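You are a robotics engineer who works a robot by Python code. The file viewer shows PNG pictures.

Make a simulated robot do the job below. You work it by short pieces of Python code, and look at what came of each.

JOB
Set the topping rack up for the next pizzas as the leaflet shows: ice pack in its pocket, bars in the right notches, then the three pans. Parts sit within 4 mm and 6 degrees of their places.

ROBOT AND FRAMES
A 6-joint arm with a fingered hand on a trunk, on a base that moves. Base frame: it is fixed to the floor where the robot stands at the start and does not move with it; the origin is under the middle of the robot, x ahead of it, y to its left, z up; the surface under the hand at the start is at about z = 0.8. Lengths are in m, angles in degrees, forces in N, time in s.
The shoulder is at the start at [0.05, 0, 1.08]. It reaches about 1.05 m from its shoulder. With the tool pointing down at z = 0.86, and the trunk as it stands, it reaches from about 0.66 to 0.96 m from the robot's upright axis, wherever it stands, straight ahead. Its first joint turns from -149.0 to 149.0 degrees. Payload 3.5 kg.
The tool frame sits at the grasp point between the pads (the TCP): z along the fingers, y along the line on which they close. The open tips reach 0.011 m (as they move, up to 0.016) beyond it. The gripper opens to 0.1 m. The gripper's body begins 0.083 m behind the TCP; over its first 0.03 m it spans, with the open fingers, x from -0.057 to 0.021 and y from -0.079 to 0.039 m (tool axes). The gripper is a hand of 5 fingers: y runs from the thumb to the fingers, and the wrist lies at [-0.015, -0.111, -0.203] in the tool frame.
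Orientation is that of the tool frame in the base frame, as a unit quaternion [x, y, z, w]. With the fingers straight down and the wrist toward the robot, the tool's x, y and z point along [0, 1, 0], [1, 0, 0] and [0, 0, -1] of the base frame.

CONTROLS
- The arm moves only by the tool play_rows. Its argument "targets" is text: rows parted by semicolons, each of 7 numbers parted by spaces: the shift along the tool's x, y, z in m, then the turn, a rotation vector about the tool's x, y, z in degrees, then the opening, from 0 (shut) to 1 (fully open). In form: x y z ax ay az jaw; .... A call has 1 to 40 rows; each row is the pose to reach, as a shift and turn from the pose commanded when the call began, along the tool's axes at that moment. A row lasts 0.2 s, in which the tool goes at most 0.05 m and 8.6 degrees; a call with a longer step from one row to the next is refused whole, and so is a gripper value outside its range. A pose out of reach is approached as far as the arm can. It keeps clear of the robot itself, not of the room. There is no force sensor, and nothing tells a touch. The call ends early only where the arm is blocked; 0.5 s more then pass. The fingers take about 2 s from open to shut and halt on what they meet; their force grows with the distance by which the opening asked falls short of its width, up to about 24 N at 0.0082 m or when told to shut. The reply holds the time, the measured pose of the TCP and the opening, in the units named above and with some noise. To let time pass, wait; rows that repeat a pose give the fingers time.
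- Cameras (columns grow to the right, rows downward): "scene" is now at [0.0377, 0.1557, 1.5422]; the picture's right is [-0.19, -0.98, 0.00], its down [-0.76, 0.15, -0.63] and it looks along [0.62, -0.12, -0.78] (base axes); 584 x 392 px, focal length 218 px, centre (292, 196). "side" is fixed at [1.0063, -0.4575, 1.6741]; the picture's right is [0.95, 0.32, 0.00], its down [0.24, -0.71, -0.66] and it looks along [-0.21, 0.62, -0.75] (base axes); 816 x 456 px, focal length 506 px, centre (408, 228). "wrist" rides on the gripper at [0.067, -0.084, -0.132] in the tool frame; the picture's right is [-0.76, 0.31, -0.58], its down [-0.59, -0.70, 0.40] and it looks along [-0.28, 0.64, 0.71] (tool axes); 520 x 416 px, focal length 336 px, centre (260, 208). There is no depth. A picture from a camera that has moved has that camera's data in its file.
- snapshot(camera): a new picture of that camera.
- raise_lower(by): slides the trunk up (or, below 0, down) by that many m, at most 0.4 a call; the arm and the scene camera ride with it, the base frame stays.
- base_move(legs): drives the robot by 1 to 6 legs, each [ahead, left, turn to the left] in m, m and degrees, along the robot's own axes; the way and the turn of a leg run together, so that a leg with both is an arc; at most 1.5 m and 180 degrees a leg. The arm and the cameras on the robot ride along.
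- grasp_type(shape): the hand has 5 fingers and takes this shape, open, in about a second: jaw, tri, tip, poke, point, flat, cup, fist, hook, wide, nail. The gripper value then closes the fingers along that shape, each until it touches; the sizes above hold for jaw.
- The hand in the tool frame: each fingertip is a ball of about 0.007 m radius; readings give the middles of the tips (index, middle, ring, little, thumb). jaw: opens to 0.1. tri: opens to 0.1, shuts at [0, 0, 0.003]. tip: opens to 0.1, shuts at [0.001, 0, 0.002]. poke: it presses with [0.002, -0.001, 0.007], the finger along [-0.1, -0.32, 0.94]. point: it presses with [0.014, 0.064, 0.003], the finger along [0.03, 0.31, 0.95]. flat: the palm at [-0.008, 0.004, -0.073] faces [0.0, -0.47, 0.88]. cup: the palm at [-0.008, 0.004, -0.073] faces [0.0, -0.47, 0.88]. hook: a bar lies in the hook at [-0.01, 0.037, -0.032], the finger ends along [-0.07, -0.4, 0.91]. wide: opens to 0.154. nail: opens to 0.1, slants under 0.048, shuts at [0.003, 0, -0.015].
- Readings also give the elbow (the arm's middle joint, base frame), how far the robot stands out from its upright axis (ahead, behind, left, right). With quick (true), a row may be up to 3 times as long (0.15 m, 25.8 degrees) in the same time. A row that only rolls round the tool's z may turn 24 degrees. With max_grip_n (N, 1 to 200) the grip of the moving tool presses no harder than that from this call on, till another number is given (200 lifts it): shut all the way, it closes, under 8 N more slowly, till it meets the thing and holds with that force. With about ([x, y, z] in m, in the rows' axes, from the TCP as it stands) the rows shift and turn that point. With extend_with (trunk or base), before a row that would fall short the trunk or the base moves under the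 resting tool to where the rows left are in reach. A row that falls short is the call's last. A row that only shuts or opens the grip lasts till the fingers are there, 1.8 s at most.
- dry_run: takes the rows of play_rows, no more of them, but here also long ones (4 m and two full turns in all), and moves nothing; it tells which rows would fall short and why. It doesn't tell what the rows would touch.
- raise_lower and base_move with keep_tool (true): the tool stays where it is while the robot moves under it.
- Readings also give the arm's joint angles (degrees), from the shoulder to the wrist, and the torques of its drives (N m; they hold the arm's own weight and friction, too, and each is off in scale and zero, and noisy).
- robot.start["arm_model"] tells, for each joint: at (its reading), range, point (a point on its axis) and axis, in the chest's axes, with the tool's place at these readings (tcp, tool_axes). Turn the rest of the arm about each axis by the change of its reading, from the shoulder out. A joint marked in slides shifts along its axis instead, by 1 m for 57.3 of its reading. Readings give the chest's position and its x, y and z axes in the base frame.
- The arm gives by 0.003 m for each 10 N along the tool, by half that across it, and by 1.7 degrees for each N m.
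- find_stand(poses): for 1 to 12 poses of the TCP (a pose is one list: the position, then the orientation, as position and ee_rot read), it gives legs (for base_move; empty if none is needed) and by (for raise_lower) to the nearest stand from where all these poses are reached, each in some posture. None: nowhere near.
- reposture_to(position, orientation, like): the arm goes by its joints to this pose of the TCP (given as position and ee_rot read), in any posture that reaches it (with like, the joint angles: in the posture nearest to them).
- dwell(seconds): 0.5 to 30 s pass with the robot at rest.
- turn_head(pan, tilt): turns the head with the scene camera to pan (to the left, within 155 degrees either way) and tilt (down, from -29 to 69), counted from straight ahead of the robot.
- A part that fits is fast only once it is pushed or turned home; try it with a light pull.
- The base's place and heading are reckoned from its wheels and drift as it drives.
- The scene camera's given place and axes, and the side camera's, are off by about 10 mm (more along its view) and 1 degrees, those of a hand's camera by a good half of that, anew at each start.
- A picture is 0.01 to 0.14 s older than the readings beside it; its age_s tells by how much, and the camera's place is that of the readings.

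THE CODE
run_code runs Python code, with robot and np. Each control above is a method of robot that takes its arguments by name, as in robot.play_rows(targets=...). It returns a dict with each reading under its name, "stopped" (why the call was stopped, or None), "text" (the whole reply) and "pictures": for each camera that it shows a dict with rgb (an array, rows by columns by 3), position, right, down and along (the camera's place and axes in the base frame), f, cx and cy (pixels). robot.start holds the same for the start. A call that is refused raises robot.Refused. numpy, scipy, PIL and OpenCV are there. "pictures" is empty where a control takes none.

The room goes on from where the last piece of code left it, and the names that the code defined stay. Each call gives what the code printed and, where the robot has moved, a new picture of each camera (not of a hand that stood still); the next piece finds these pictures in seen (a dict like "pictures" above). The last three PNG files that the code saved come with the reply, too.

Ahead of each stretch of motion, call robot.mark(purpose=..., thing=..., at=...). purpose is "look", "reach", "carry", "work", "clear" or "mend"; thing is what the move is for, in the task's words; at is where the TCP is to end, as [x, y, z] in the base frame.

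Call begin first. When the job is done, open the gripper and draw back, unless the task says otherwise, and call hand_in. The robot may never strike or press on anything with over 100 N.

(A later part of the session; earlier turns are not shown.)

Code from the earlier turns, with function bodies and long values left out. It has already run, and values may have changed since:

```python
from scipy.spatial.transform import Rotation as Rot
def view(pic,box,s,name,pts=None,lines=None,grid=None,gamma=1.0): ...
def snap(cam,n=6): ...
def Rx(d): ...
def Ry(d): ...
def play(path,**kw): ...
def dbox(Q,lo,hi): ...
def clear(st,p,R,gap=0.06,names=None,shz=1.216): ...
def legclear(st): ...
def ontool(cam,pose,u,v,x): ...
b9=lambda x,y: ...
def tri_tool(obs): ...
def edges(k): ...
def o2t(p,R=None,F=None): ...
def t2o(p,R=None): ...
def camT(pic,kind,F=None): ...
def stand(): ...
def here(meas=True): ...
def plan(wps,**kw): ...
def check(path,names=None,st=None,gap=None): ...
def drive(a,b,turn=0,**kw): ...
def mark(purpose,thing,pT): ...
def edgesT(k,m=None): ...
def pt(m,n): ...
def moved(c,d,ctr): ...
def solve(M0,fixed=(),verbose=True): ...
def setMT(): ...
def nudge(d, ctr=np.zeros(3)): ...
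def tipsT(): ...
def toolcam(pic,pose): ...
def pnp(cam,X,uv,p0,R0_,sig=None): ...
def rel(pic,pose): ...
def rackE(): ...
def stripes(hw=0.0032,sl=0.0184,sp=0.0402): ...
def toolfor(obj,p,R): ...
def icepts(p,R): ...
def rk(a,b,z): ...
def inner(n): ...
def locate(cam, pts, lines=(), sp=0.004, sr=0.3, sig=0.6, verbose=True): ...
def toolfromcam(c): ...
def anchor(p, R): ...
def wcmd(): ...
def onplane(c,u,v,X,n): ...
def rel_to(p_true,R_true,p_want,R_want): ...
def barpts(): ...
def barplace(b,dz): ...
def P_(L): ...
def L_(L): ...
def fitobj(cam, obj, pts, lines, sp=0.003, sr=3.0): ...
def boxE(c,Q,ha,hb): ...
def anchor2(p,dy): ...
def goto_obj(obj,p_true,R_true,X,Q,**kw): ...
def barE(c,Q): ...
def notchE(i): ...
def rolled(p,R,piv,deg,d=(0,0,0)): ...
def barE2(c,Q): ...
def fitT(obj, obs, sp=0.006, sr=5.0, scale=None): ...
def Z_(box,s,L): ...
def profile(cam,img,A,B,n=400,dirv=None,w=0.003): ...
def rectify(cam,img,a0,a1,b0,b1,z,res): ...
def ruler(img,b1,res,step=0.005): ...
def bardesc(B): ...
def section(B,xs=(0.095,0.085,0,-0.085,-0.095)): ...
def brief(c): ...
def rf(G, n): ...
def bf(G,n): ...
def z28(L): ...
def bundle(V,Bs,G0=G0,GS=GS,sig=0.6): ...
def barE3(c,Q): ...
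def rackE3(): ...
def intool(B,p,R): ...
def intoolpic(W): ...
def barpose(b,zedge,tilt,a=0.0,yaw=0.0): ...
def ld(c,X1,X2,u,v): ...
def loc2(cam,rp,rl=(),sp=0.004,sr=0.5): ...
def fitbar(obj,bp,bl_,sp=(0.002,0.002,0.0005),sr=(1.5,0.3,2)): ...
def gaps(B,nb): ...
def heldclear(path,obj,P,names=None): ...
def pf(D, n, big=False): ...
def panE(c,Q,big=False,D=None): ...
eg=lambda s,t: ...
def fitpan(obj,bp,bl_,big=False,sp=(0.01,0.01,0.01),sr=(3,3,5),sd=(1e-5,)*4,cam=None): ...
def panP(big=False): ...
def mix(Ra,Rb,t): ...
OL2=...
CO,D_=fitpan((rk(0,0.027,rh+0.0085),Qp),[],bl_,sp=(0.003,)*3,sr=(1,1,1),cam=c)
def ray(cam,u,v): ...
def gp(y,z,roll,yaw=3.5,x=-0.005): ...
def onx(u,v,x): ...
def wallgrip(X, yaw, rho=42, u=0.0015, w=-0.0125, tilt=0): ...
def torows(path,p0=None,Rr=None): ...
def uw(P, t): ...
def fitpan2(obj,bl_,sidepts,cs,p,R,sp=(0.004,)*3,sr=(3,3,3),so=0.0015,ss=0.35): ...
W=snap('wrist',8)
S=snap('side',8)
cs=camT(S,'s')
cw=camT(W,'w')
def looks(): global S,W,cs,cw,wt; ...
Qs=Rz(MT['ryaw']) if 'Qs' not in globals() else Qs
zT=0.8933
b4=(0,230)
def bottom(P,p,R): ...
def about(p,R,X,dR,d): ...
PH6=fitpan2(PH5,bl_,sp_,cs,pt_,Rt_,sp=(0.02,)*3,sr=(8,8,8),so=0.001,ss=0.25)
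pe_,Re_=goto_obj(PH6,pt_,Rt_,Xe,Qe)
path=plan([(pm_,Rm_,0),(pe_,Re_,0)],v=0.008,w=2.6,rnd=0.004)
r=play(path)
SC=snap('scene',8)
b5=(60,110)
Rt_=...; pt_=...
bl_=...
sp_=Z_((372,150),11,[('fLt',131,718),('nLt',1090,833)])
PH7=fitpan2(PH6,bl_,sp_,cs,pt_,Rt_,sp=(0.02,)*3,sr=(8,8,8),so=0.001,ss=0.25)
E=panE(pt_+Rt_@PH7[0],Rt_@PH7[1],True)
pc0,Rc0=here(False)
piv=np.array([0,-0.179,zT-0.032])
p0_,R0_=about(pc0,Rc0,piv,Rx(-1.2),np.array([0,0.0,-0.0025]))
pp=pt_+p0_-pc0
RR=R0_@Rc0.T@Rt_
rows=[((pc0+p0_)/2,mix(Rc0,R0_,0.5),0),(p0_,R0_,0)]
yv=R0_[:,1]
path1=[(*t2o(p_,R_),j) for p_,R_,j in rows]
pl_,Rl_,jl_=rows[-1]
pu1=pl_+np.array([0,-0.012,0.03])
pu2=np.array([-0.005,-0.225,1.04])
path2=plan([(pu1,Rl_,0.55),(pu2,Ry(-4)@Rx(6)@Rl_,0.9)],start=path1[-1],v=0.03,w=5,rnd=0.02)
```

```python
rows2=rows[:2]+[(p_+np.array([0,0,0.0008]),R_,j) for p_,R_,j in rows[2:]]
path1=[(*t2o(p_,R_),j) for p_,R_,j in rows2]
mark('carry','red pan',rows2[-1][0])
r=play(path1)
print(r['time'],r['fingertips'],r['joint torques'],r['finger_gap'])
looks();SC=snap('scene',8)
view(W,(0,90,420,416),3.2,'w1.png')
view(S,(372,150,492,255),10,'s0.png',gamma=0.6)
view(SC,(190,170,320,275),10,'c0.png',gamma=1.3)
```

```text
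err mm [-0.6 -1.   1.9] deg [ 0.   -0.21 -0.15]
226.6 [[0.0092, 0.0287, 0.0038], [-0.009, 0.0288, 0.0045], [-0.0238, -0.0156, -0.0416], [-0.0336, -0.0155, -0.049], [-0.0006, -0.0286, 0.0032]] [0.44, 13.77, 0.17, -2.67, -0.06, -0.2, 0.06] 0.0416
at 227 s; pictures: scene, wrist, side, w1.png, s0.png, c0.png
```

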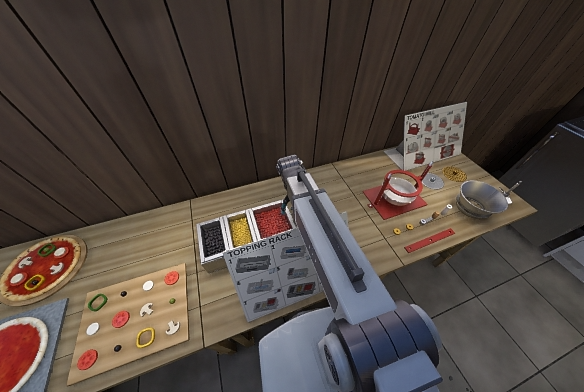

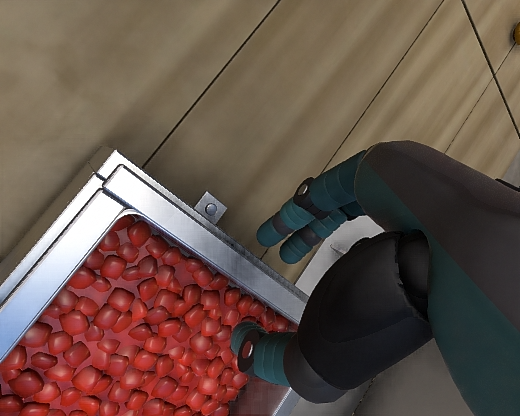

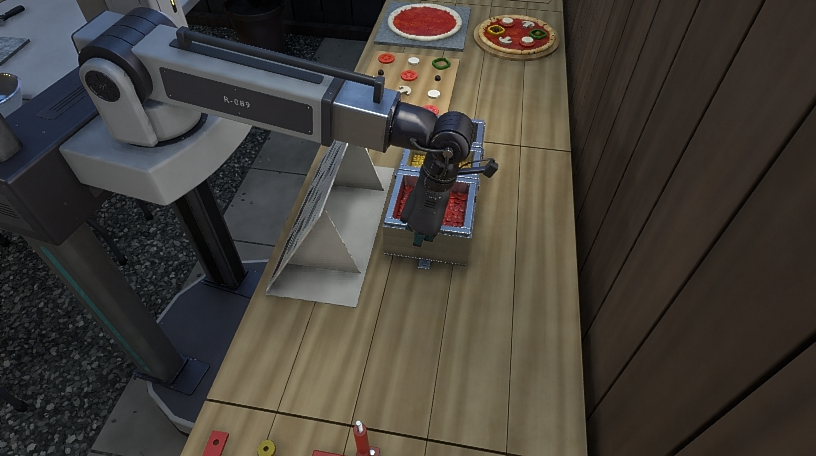

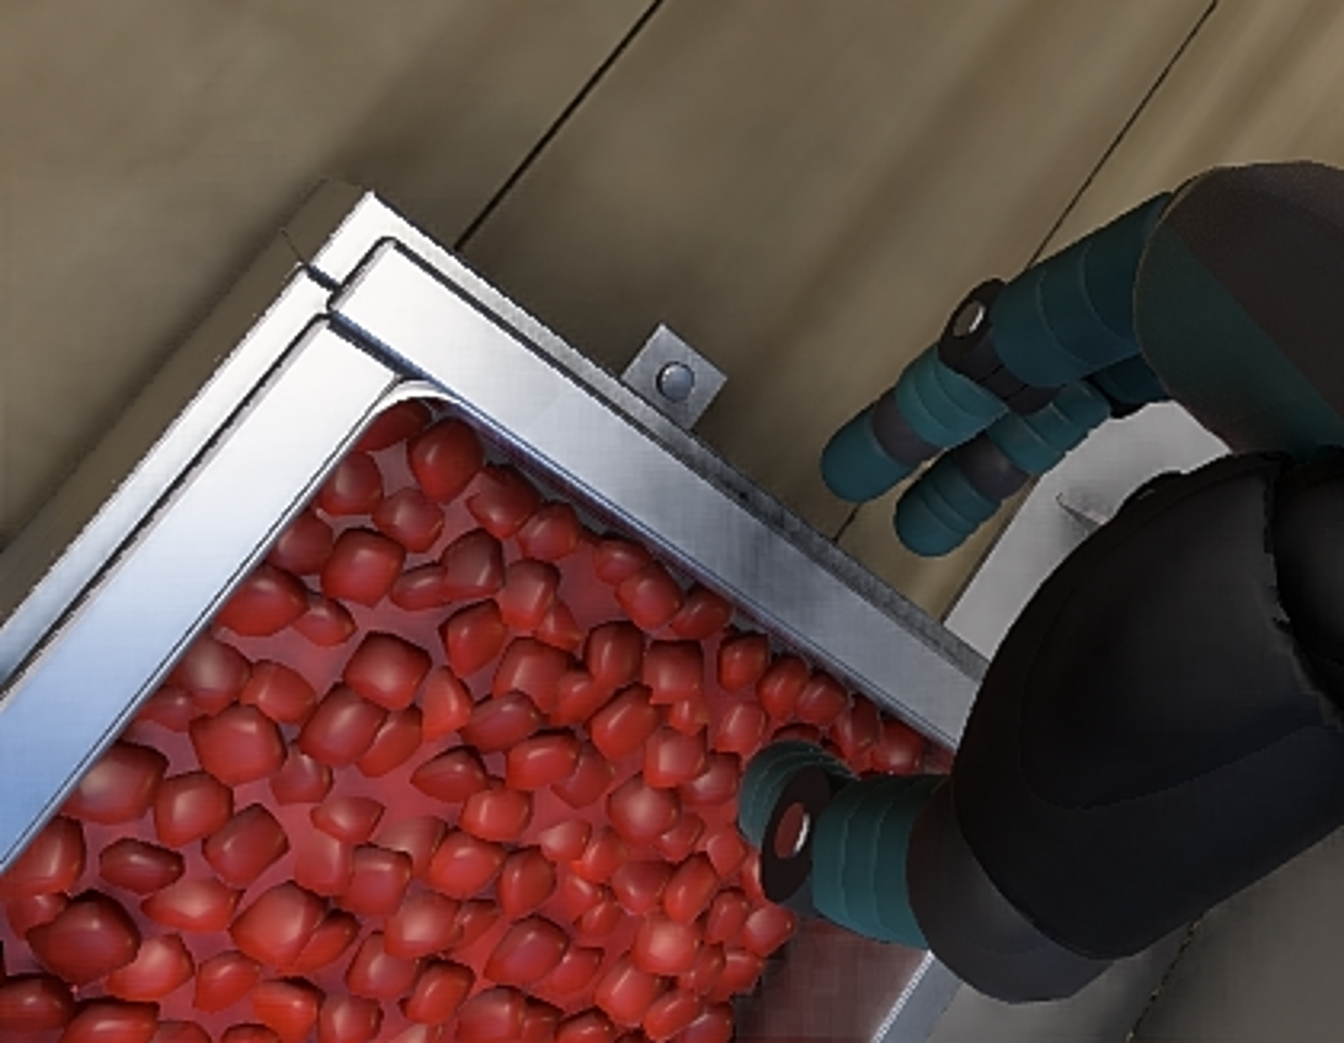

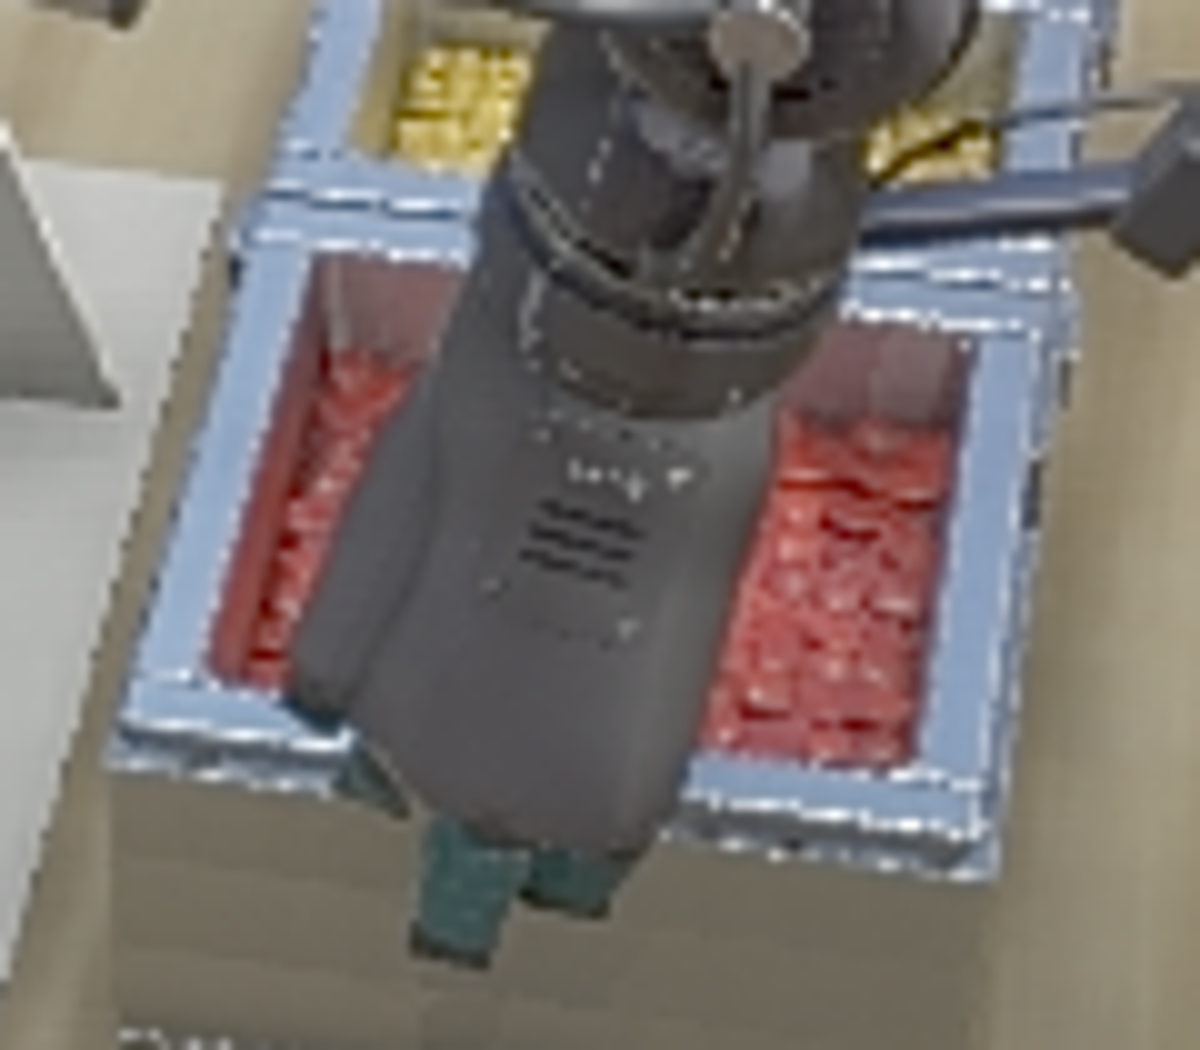

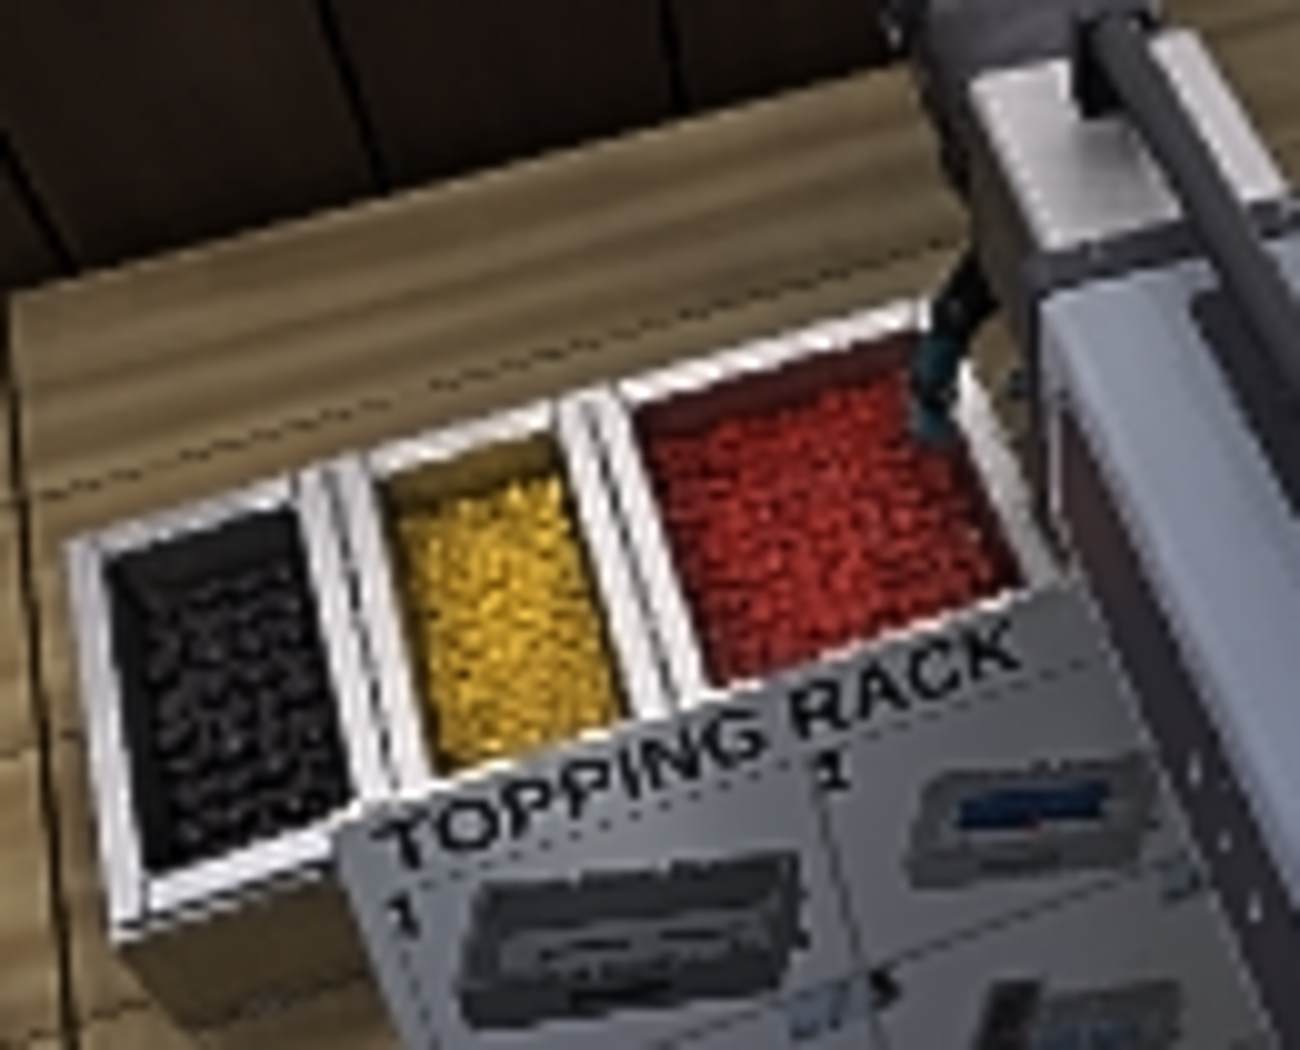

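```python
view(W,(60,130,320,335),5,'w1.png')
view(W,(0,250,330,416),4,'w2.png')
```

```text
at 227 s; pictures: w1.png, w2.png
```

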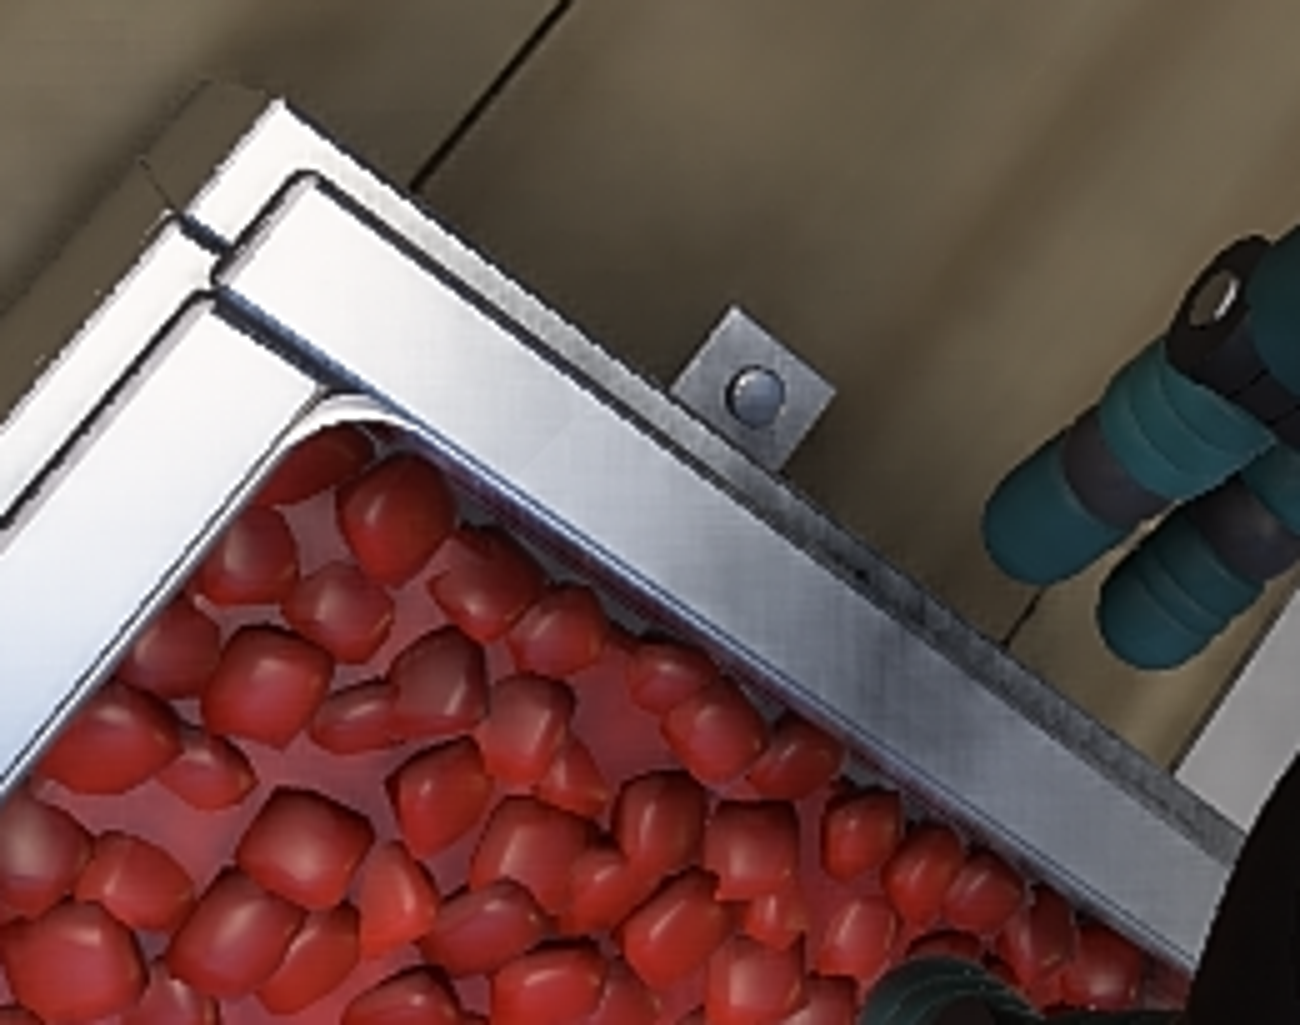

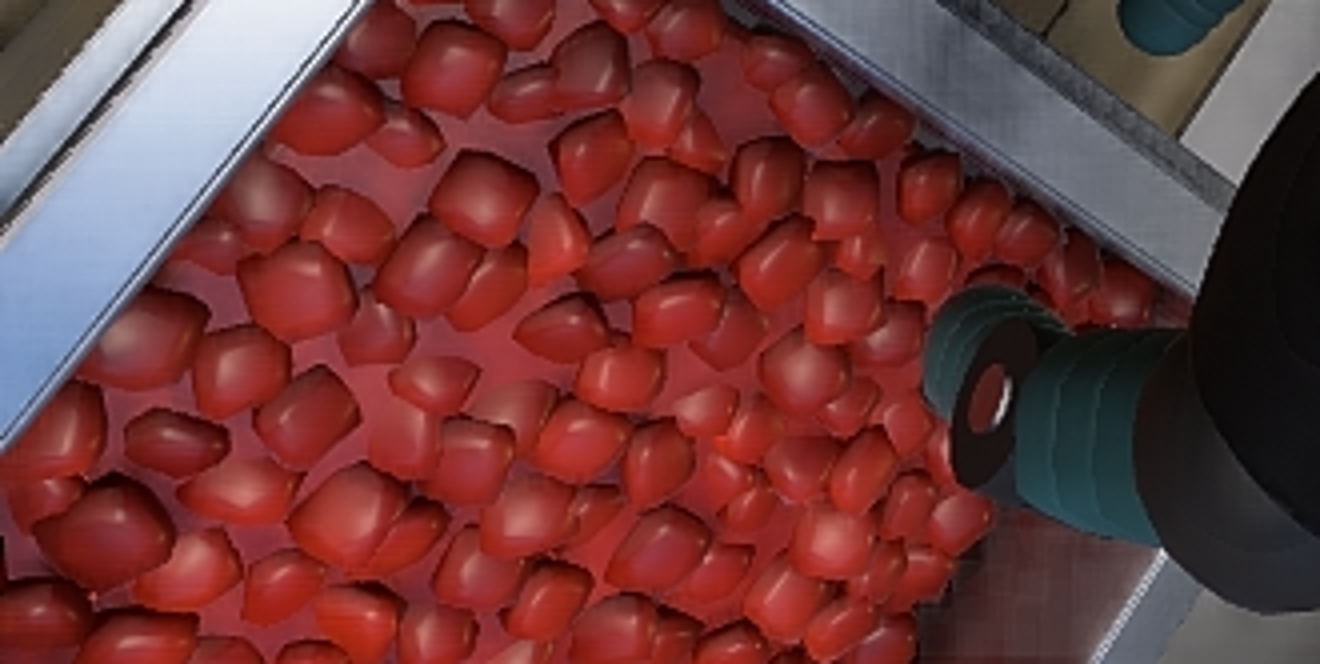

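```python
b6=(60,130);b7=(0,250)
c,pt_,Rt_=loc2(cw,Z_(b6,5,[('CoFR',278,93)]),Z_(b6,5,[('CoFR','CoNR',560,308),('CoFR','CoNR',900,568),('CoFR','CoNR',1240,830),('CoFR','CoFL',0,420)])+Z_(b7,4,[('CoFR','CoFL',0,152)]),sr=0.3)
bl_=Z_(b6,5,[(*eg('n','t'),290,186),(*eg('n','t'),225,265),(*eg('n','t'),0,535),(*eg('L','t'),335,190),(*eg('L','t'),700,462),(*eg('L','t'),1000,690),(*eg('L','t'),1225,862),(*eg('n','i'),240,503),(*eg('n','i'),0,792),(*eg('L','i'),500,483),(*eg('L','i'),850,732),(*eg('L','i'),1190,972)])
bl_+=Z_(b7,4,[(*eg('n','t'),0,228),(*eg('n','i'),0,442),(*eg('f','i'),1160,565),(*eg('f','i'),1095,660),(*eg('f','t'),1200,595),(*eg('f','t'),1155,660)])
sp_=Z_((372,150),10,[('fLt',118,728),('nLt',980,835),('fRt',262,203),('nRt',1045,295)])
P0_=(Rt_.T@(np.array([0,-0.108,zT+0.0085])-pt_),Rt_.T@Qs)
PS_=fitpan2(P0_,bl_,sp_,cs,pt_,Rt_,sp=(0.02,)*3,sr=(8,8,8),so=0.0007,ss=0.35)
REDs=(pt_+Rt_@PS_[0],Rt_@PS_[1])
print(np.round((np.array(panE(*REDs,True)[0][:4])-[0,0,zT])*1000,1))
Eid=panE(np.array([0,-0.108,zT+0.0085]),Qs,True)
view(cs,(372,150,492,255),10,'s0.png',lines=Eid,gamma=0.6)
view(c,(0,90,420,416),3.2,'w0.png',lines=Eid+rackE3()[:1])
```

```text
shift mm [ 0.3 -2.2  0.1] turn [-0.07  0.02  0.01] rms 0.52 sd [0.9 0.9 4. ]
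[ 0.1  0.3 -0.2  0.   0.5  0.7 -1. ]
tool [-0.0051 -0.1843  0.9168] cmd [-0.0039 -0.1825  0.9154] [ 0.02 -0.14 -0.  ]
moved [-1.2 -0.7 -0.5] [-0.47 -0.04  0.62] off [-0.3 -0.9 -0.6] sd [0.1 0.4 0.6] [0.46 0.3  0.22] [ 0.   0.6  1.5  1.2  0.1  0.7  1.4 -0.2 -1.2 -3.8 -1.2  0.6  0.1 -2.6  3.3  2.1 -0.4 -1.6 -0.1 -4.  -1.8  0.5  2.1 -1.4  0.8  1.3]
world [-0.0012 -0.1086  0.9022] [-0.466   0.3496 -0.5818]
[[  87.8  -27.9    8.2]
 [  86.5 -188.8    9.8]
 [ -89.7 -187.4   10.9]
 [ -88.4  -26.4    9.3]]
at 227 s; pictures: s0.png, w0.png
```

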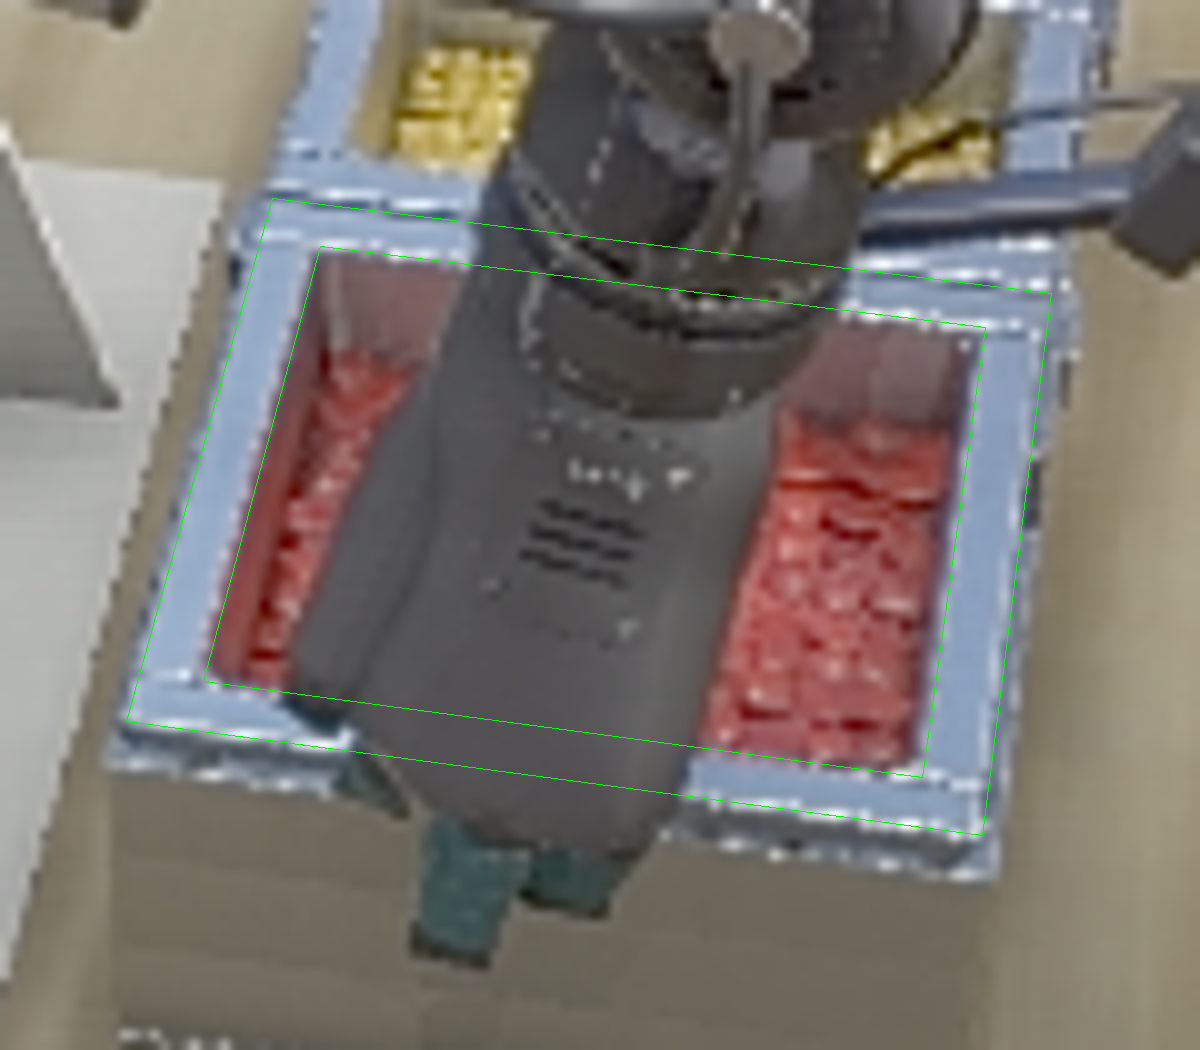

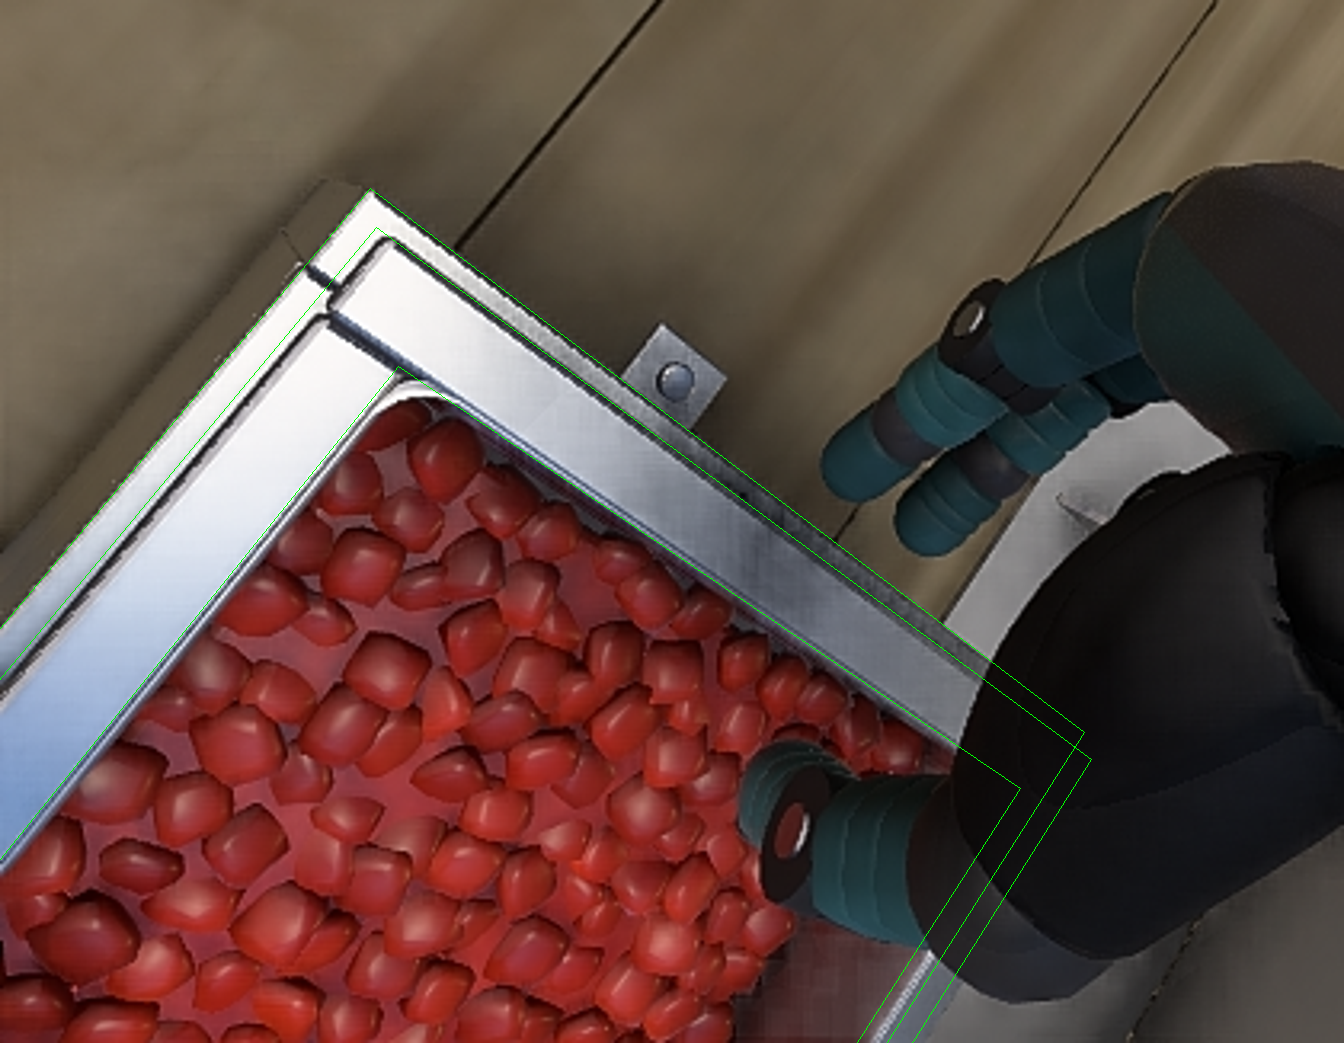

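```python
pl_,Rl_=here(False)
pu1=pl_+np.array([0,-0.012,0.035]);pu2=np.array([-0.015,-0.215,1.11])
path2=plan([(pu1,Rl_,0.55),(pu2,Ry(-5)@Rx(6)@Rl_,1.0)],v=0.035,w=5,rnd=0.02)
check(path2)
d=robot.dry_run(targets=torows(path2))['text'];print(d)
if 'every row is in reach' in d:
    mark('clear','red pan',pu2)
    r=play(path2)
    print(r['time'],r['finger_gap'])
    looks();SC=snap('scene',8)
    view(W,(0,0,520,416),2.6,'w1.png')
    view(S,(360,100,510,280),6,'s0.png',gamma=0.7)
    view(SC,(185,170,335,330),7,'c0.png')
```

```text
rows 8 L 0.538 0.554 j6 97 111 j7 79 85 {'rack': (20, 'fing', 0)}
every row is in reach
fingertips at the last pose, as now bent (base frame): [[0.819, 0.15, 1.09], [0.802, 0.146, 1.092], [0.795, 0.152, 1.157], [0.787, 0.145, 1.165], [0.807, 0.193, 1.127]]
err mm [-1.   2.4  1.5] deg [ 0.03 -0.34  0.12]
228.6 0.093
at 229 s; pictures: scene, wrist, side, w1.png, s0.png, c0.png
```

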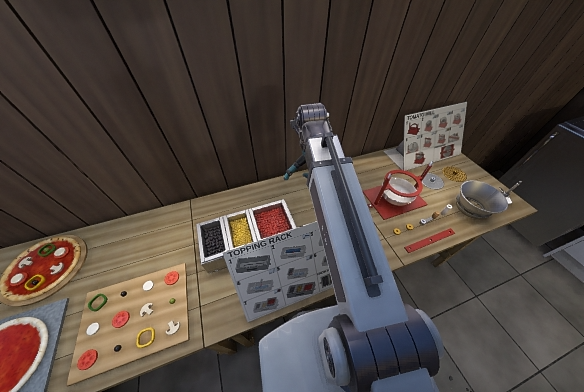

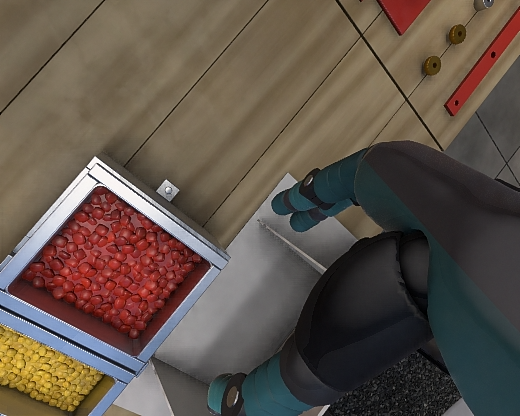

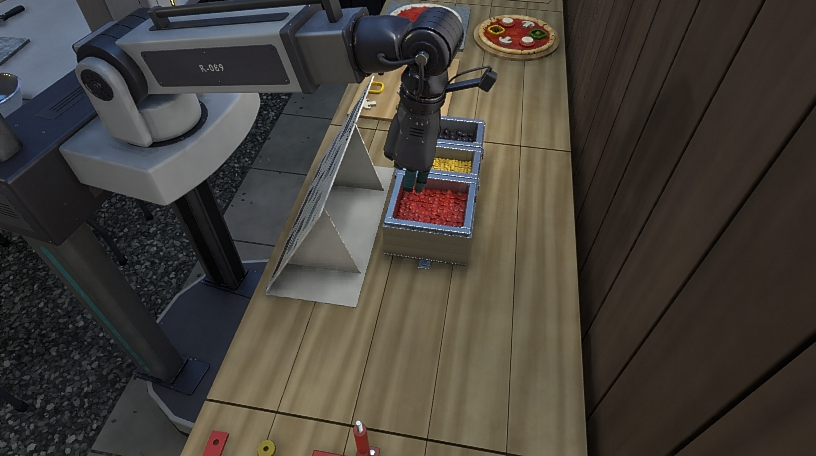

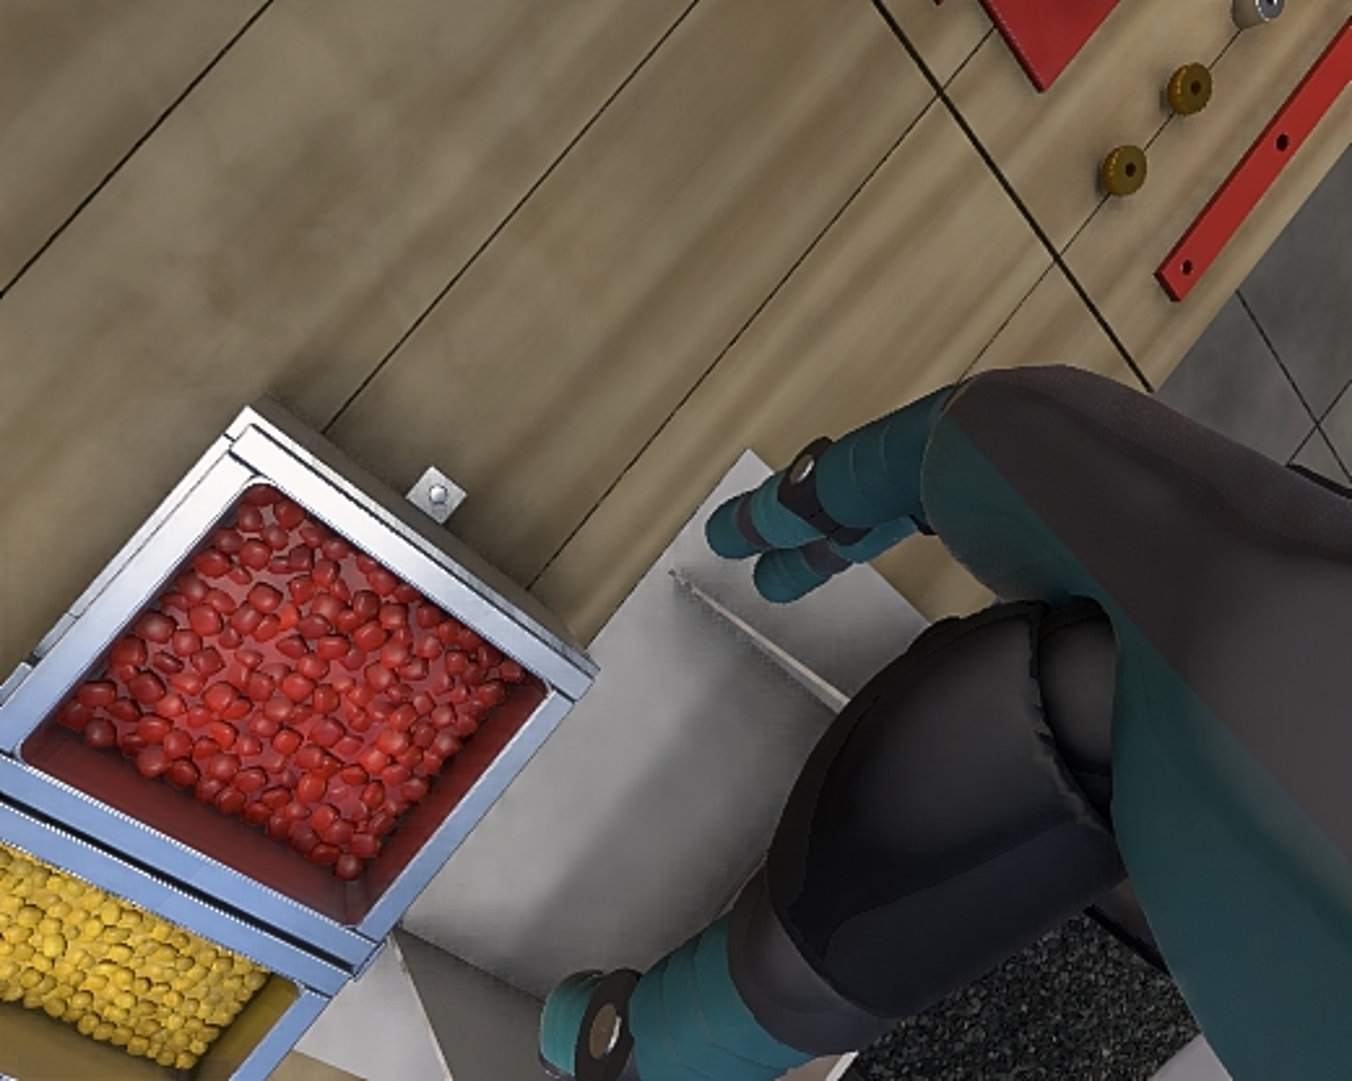

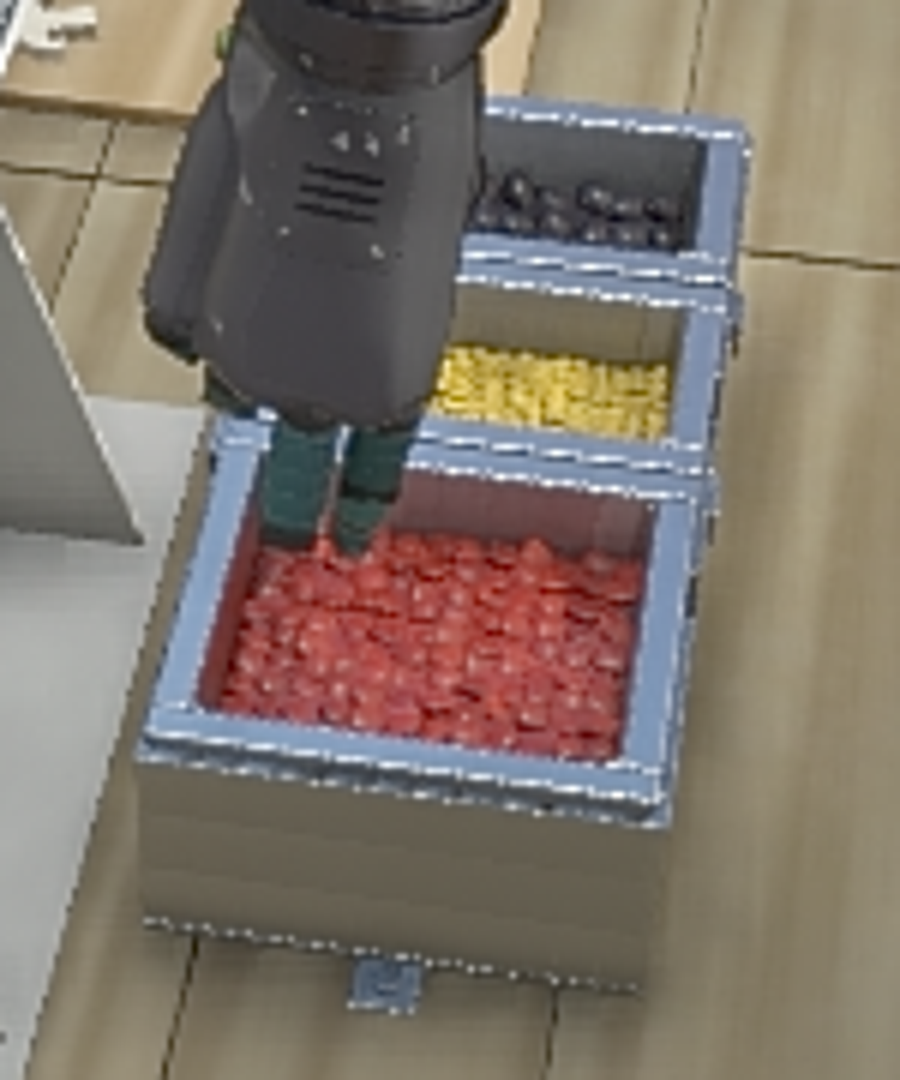

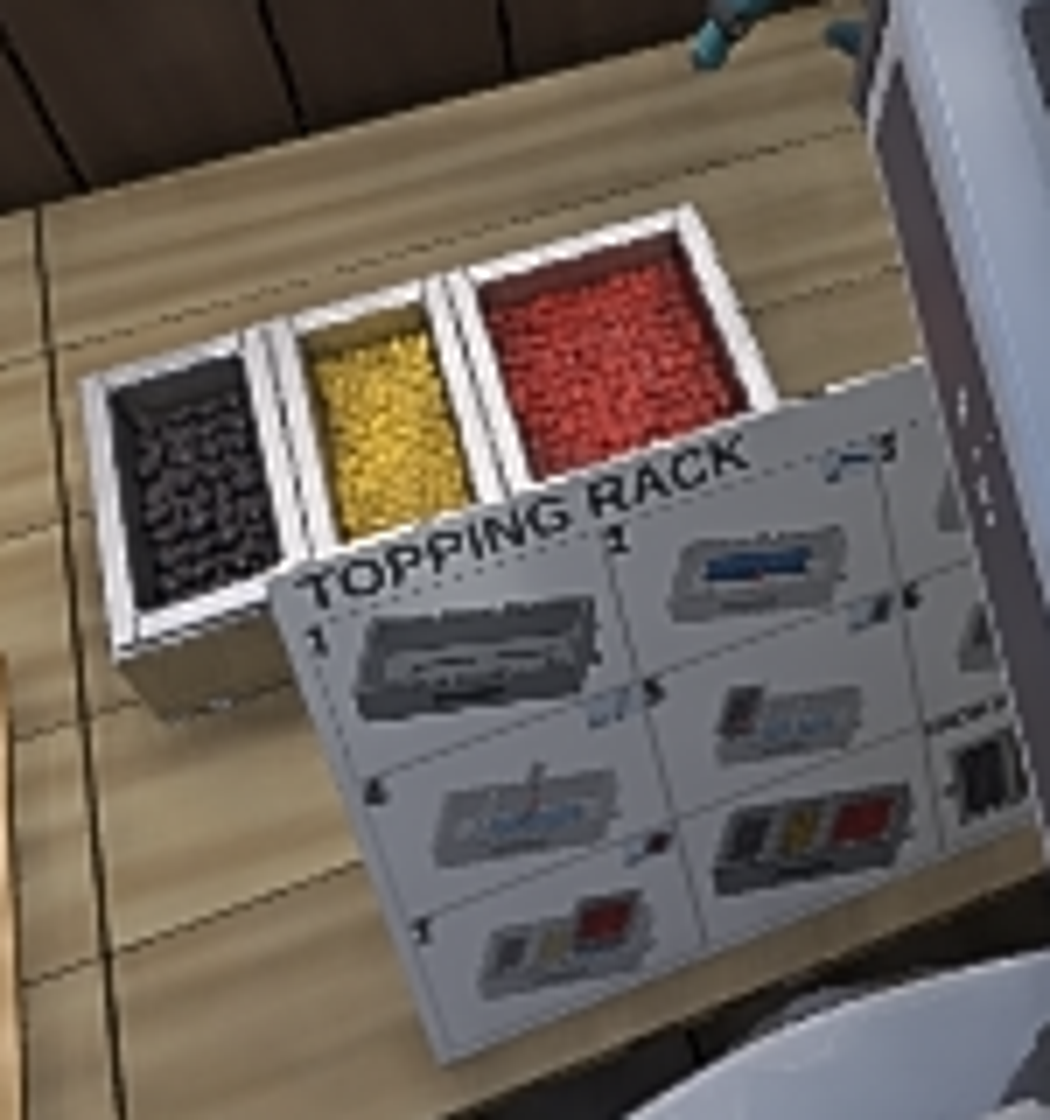

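```python
c,pt_,Rt_=loc2(cw,Z_((0,0),2.6,[('CoFR',248,404),('CoNR',600,668)]),Z_((0,0),2.6,[('CoFR','CoFL',70,610)]),sr=0.3)
Lall=Eid+panE(*CO)+panE(*OL2)
view(c,(0,140,250,416),4,'w0.png',lines=Lall)
view(cs,(375,110,495,245),8,'s0.png',lines=Lall,gamma=0.7)
view(S,(250,20,600,330),3,'s1.png')
```

```text
shift mm [ 0.7 -0.9 -0.3] turn [-0.03 -0.04  0.02] rms 0.19 sd [1.8 1.8 1.8]
[ 0.1  0.3  0.1 -0.2 -0.2]
tool [-0.0163 -0.2161  1.1115] cmd [-0.015 -0.215  1.11 ] [-0.04 -0.32  0.29]
at 229 s; pictures: w0.png, s0.png, s1.png
```

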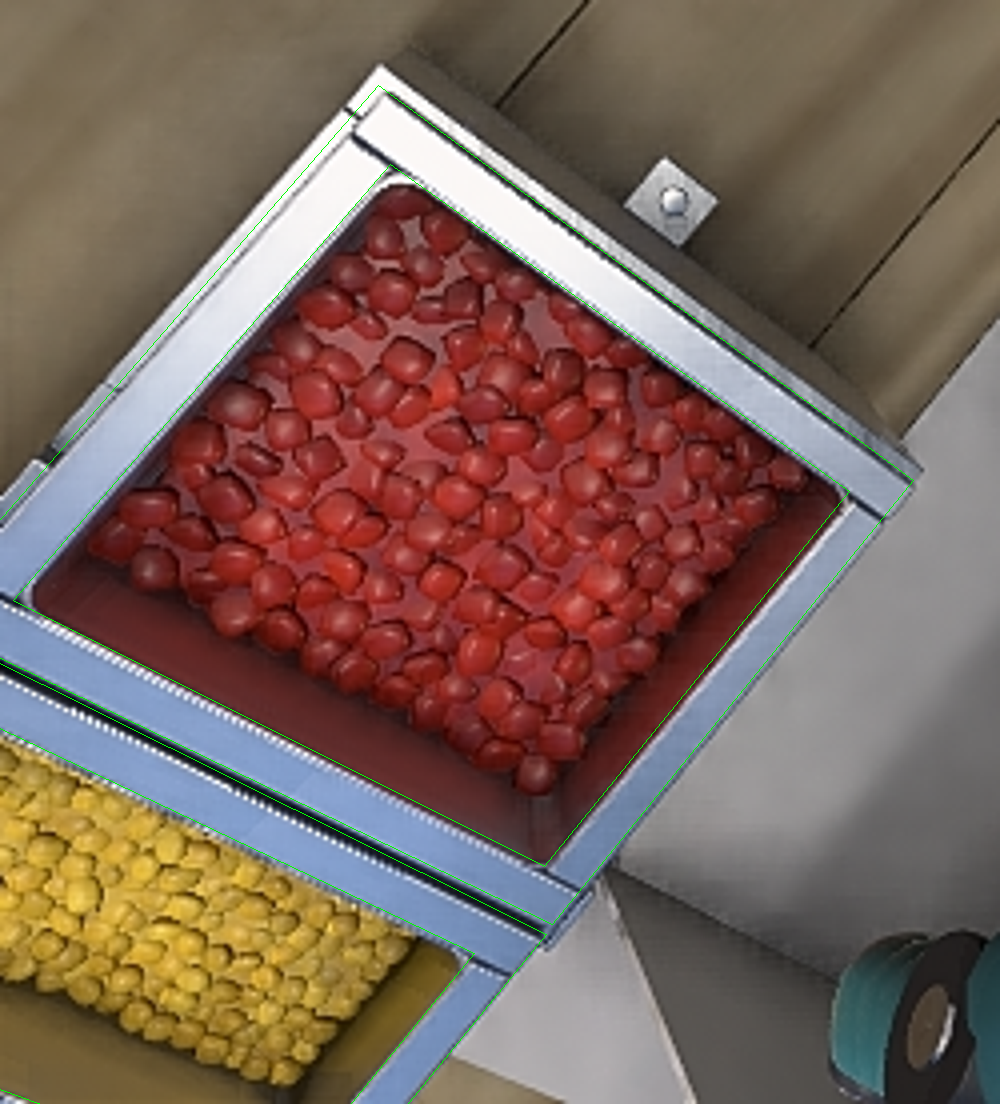

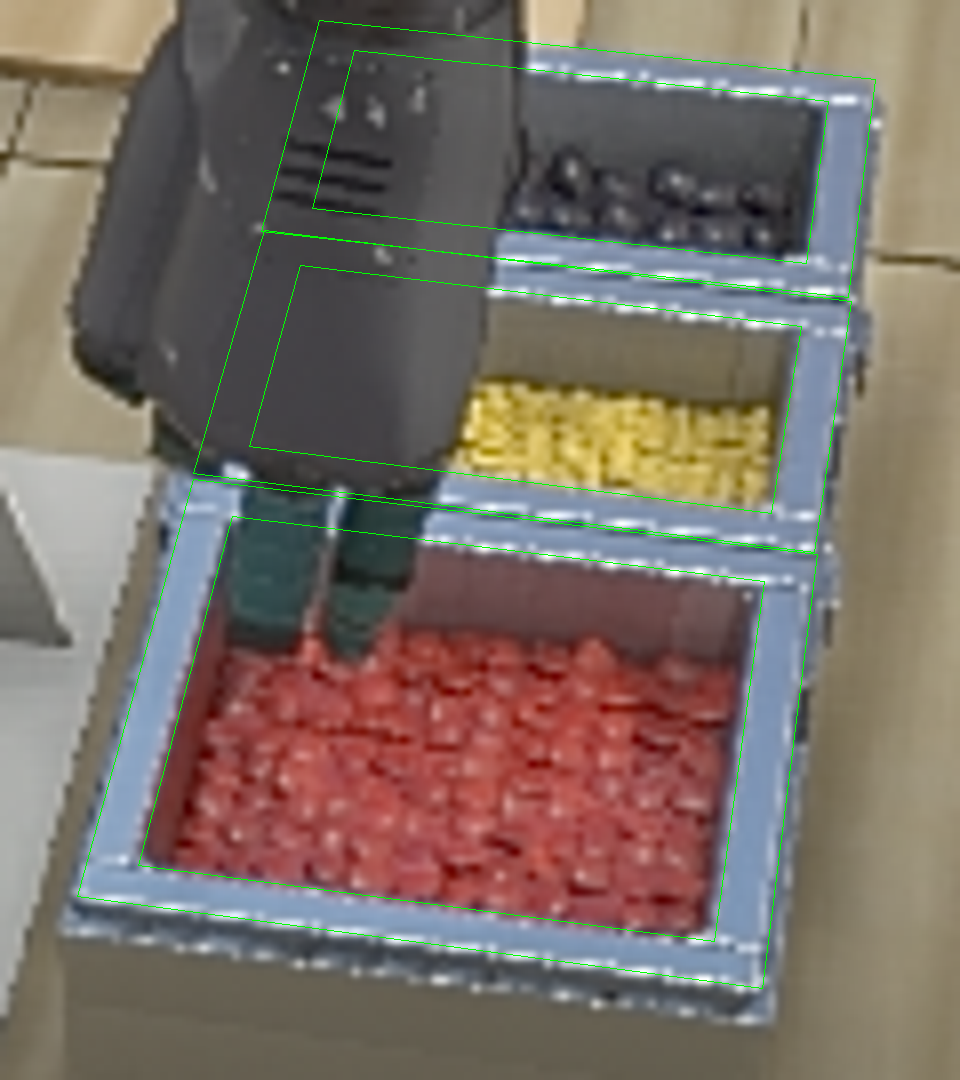

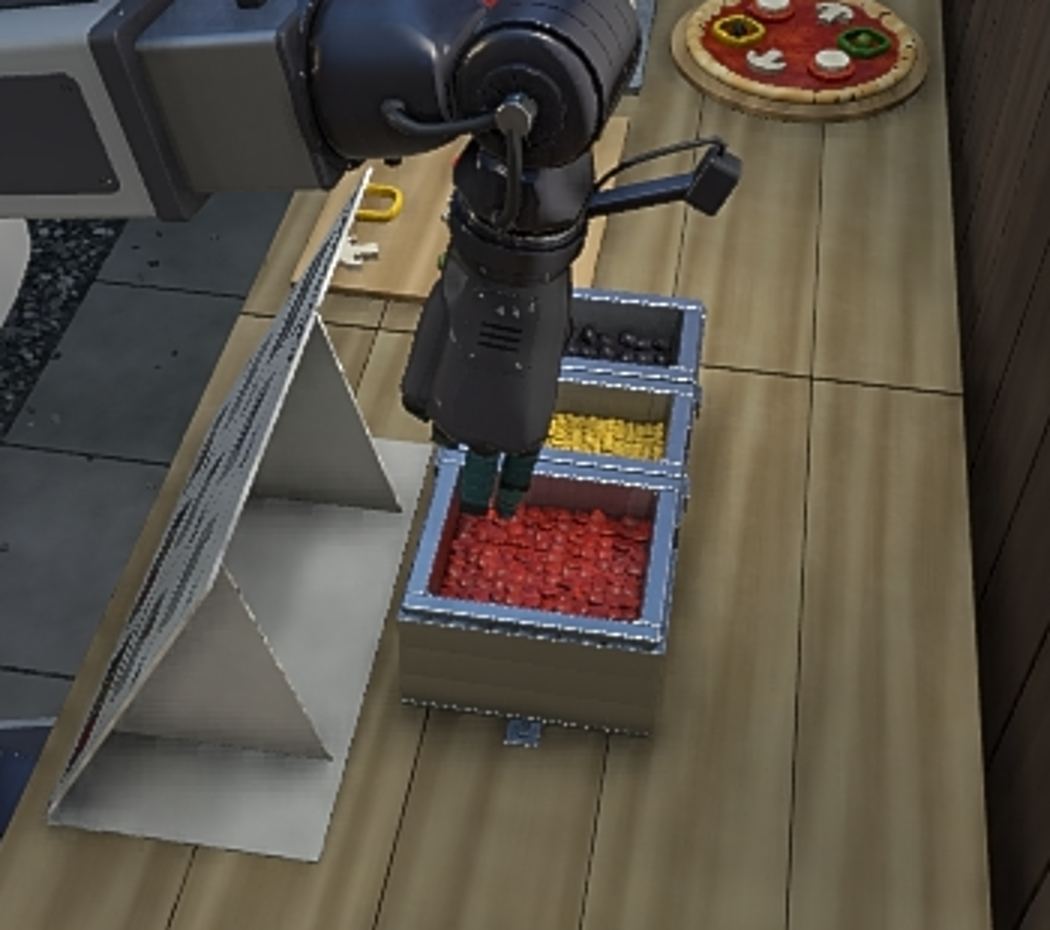

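Request:
hand_in()

```text
Handed in.
```

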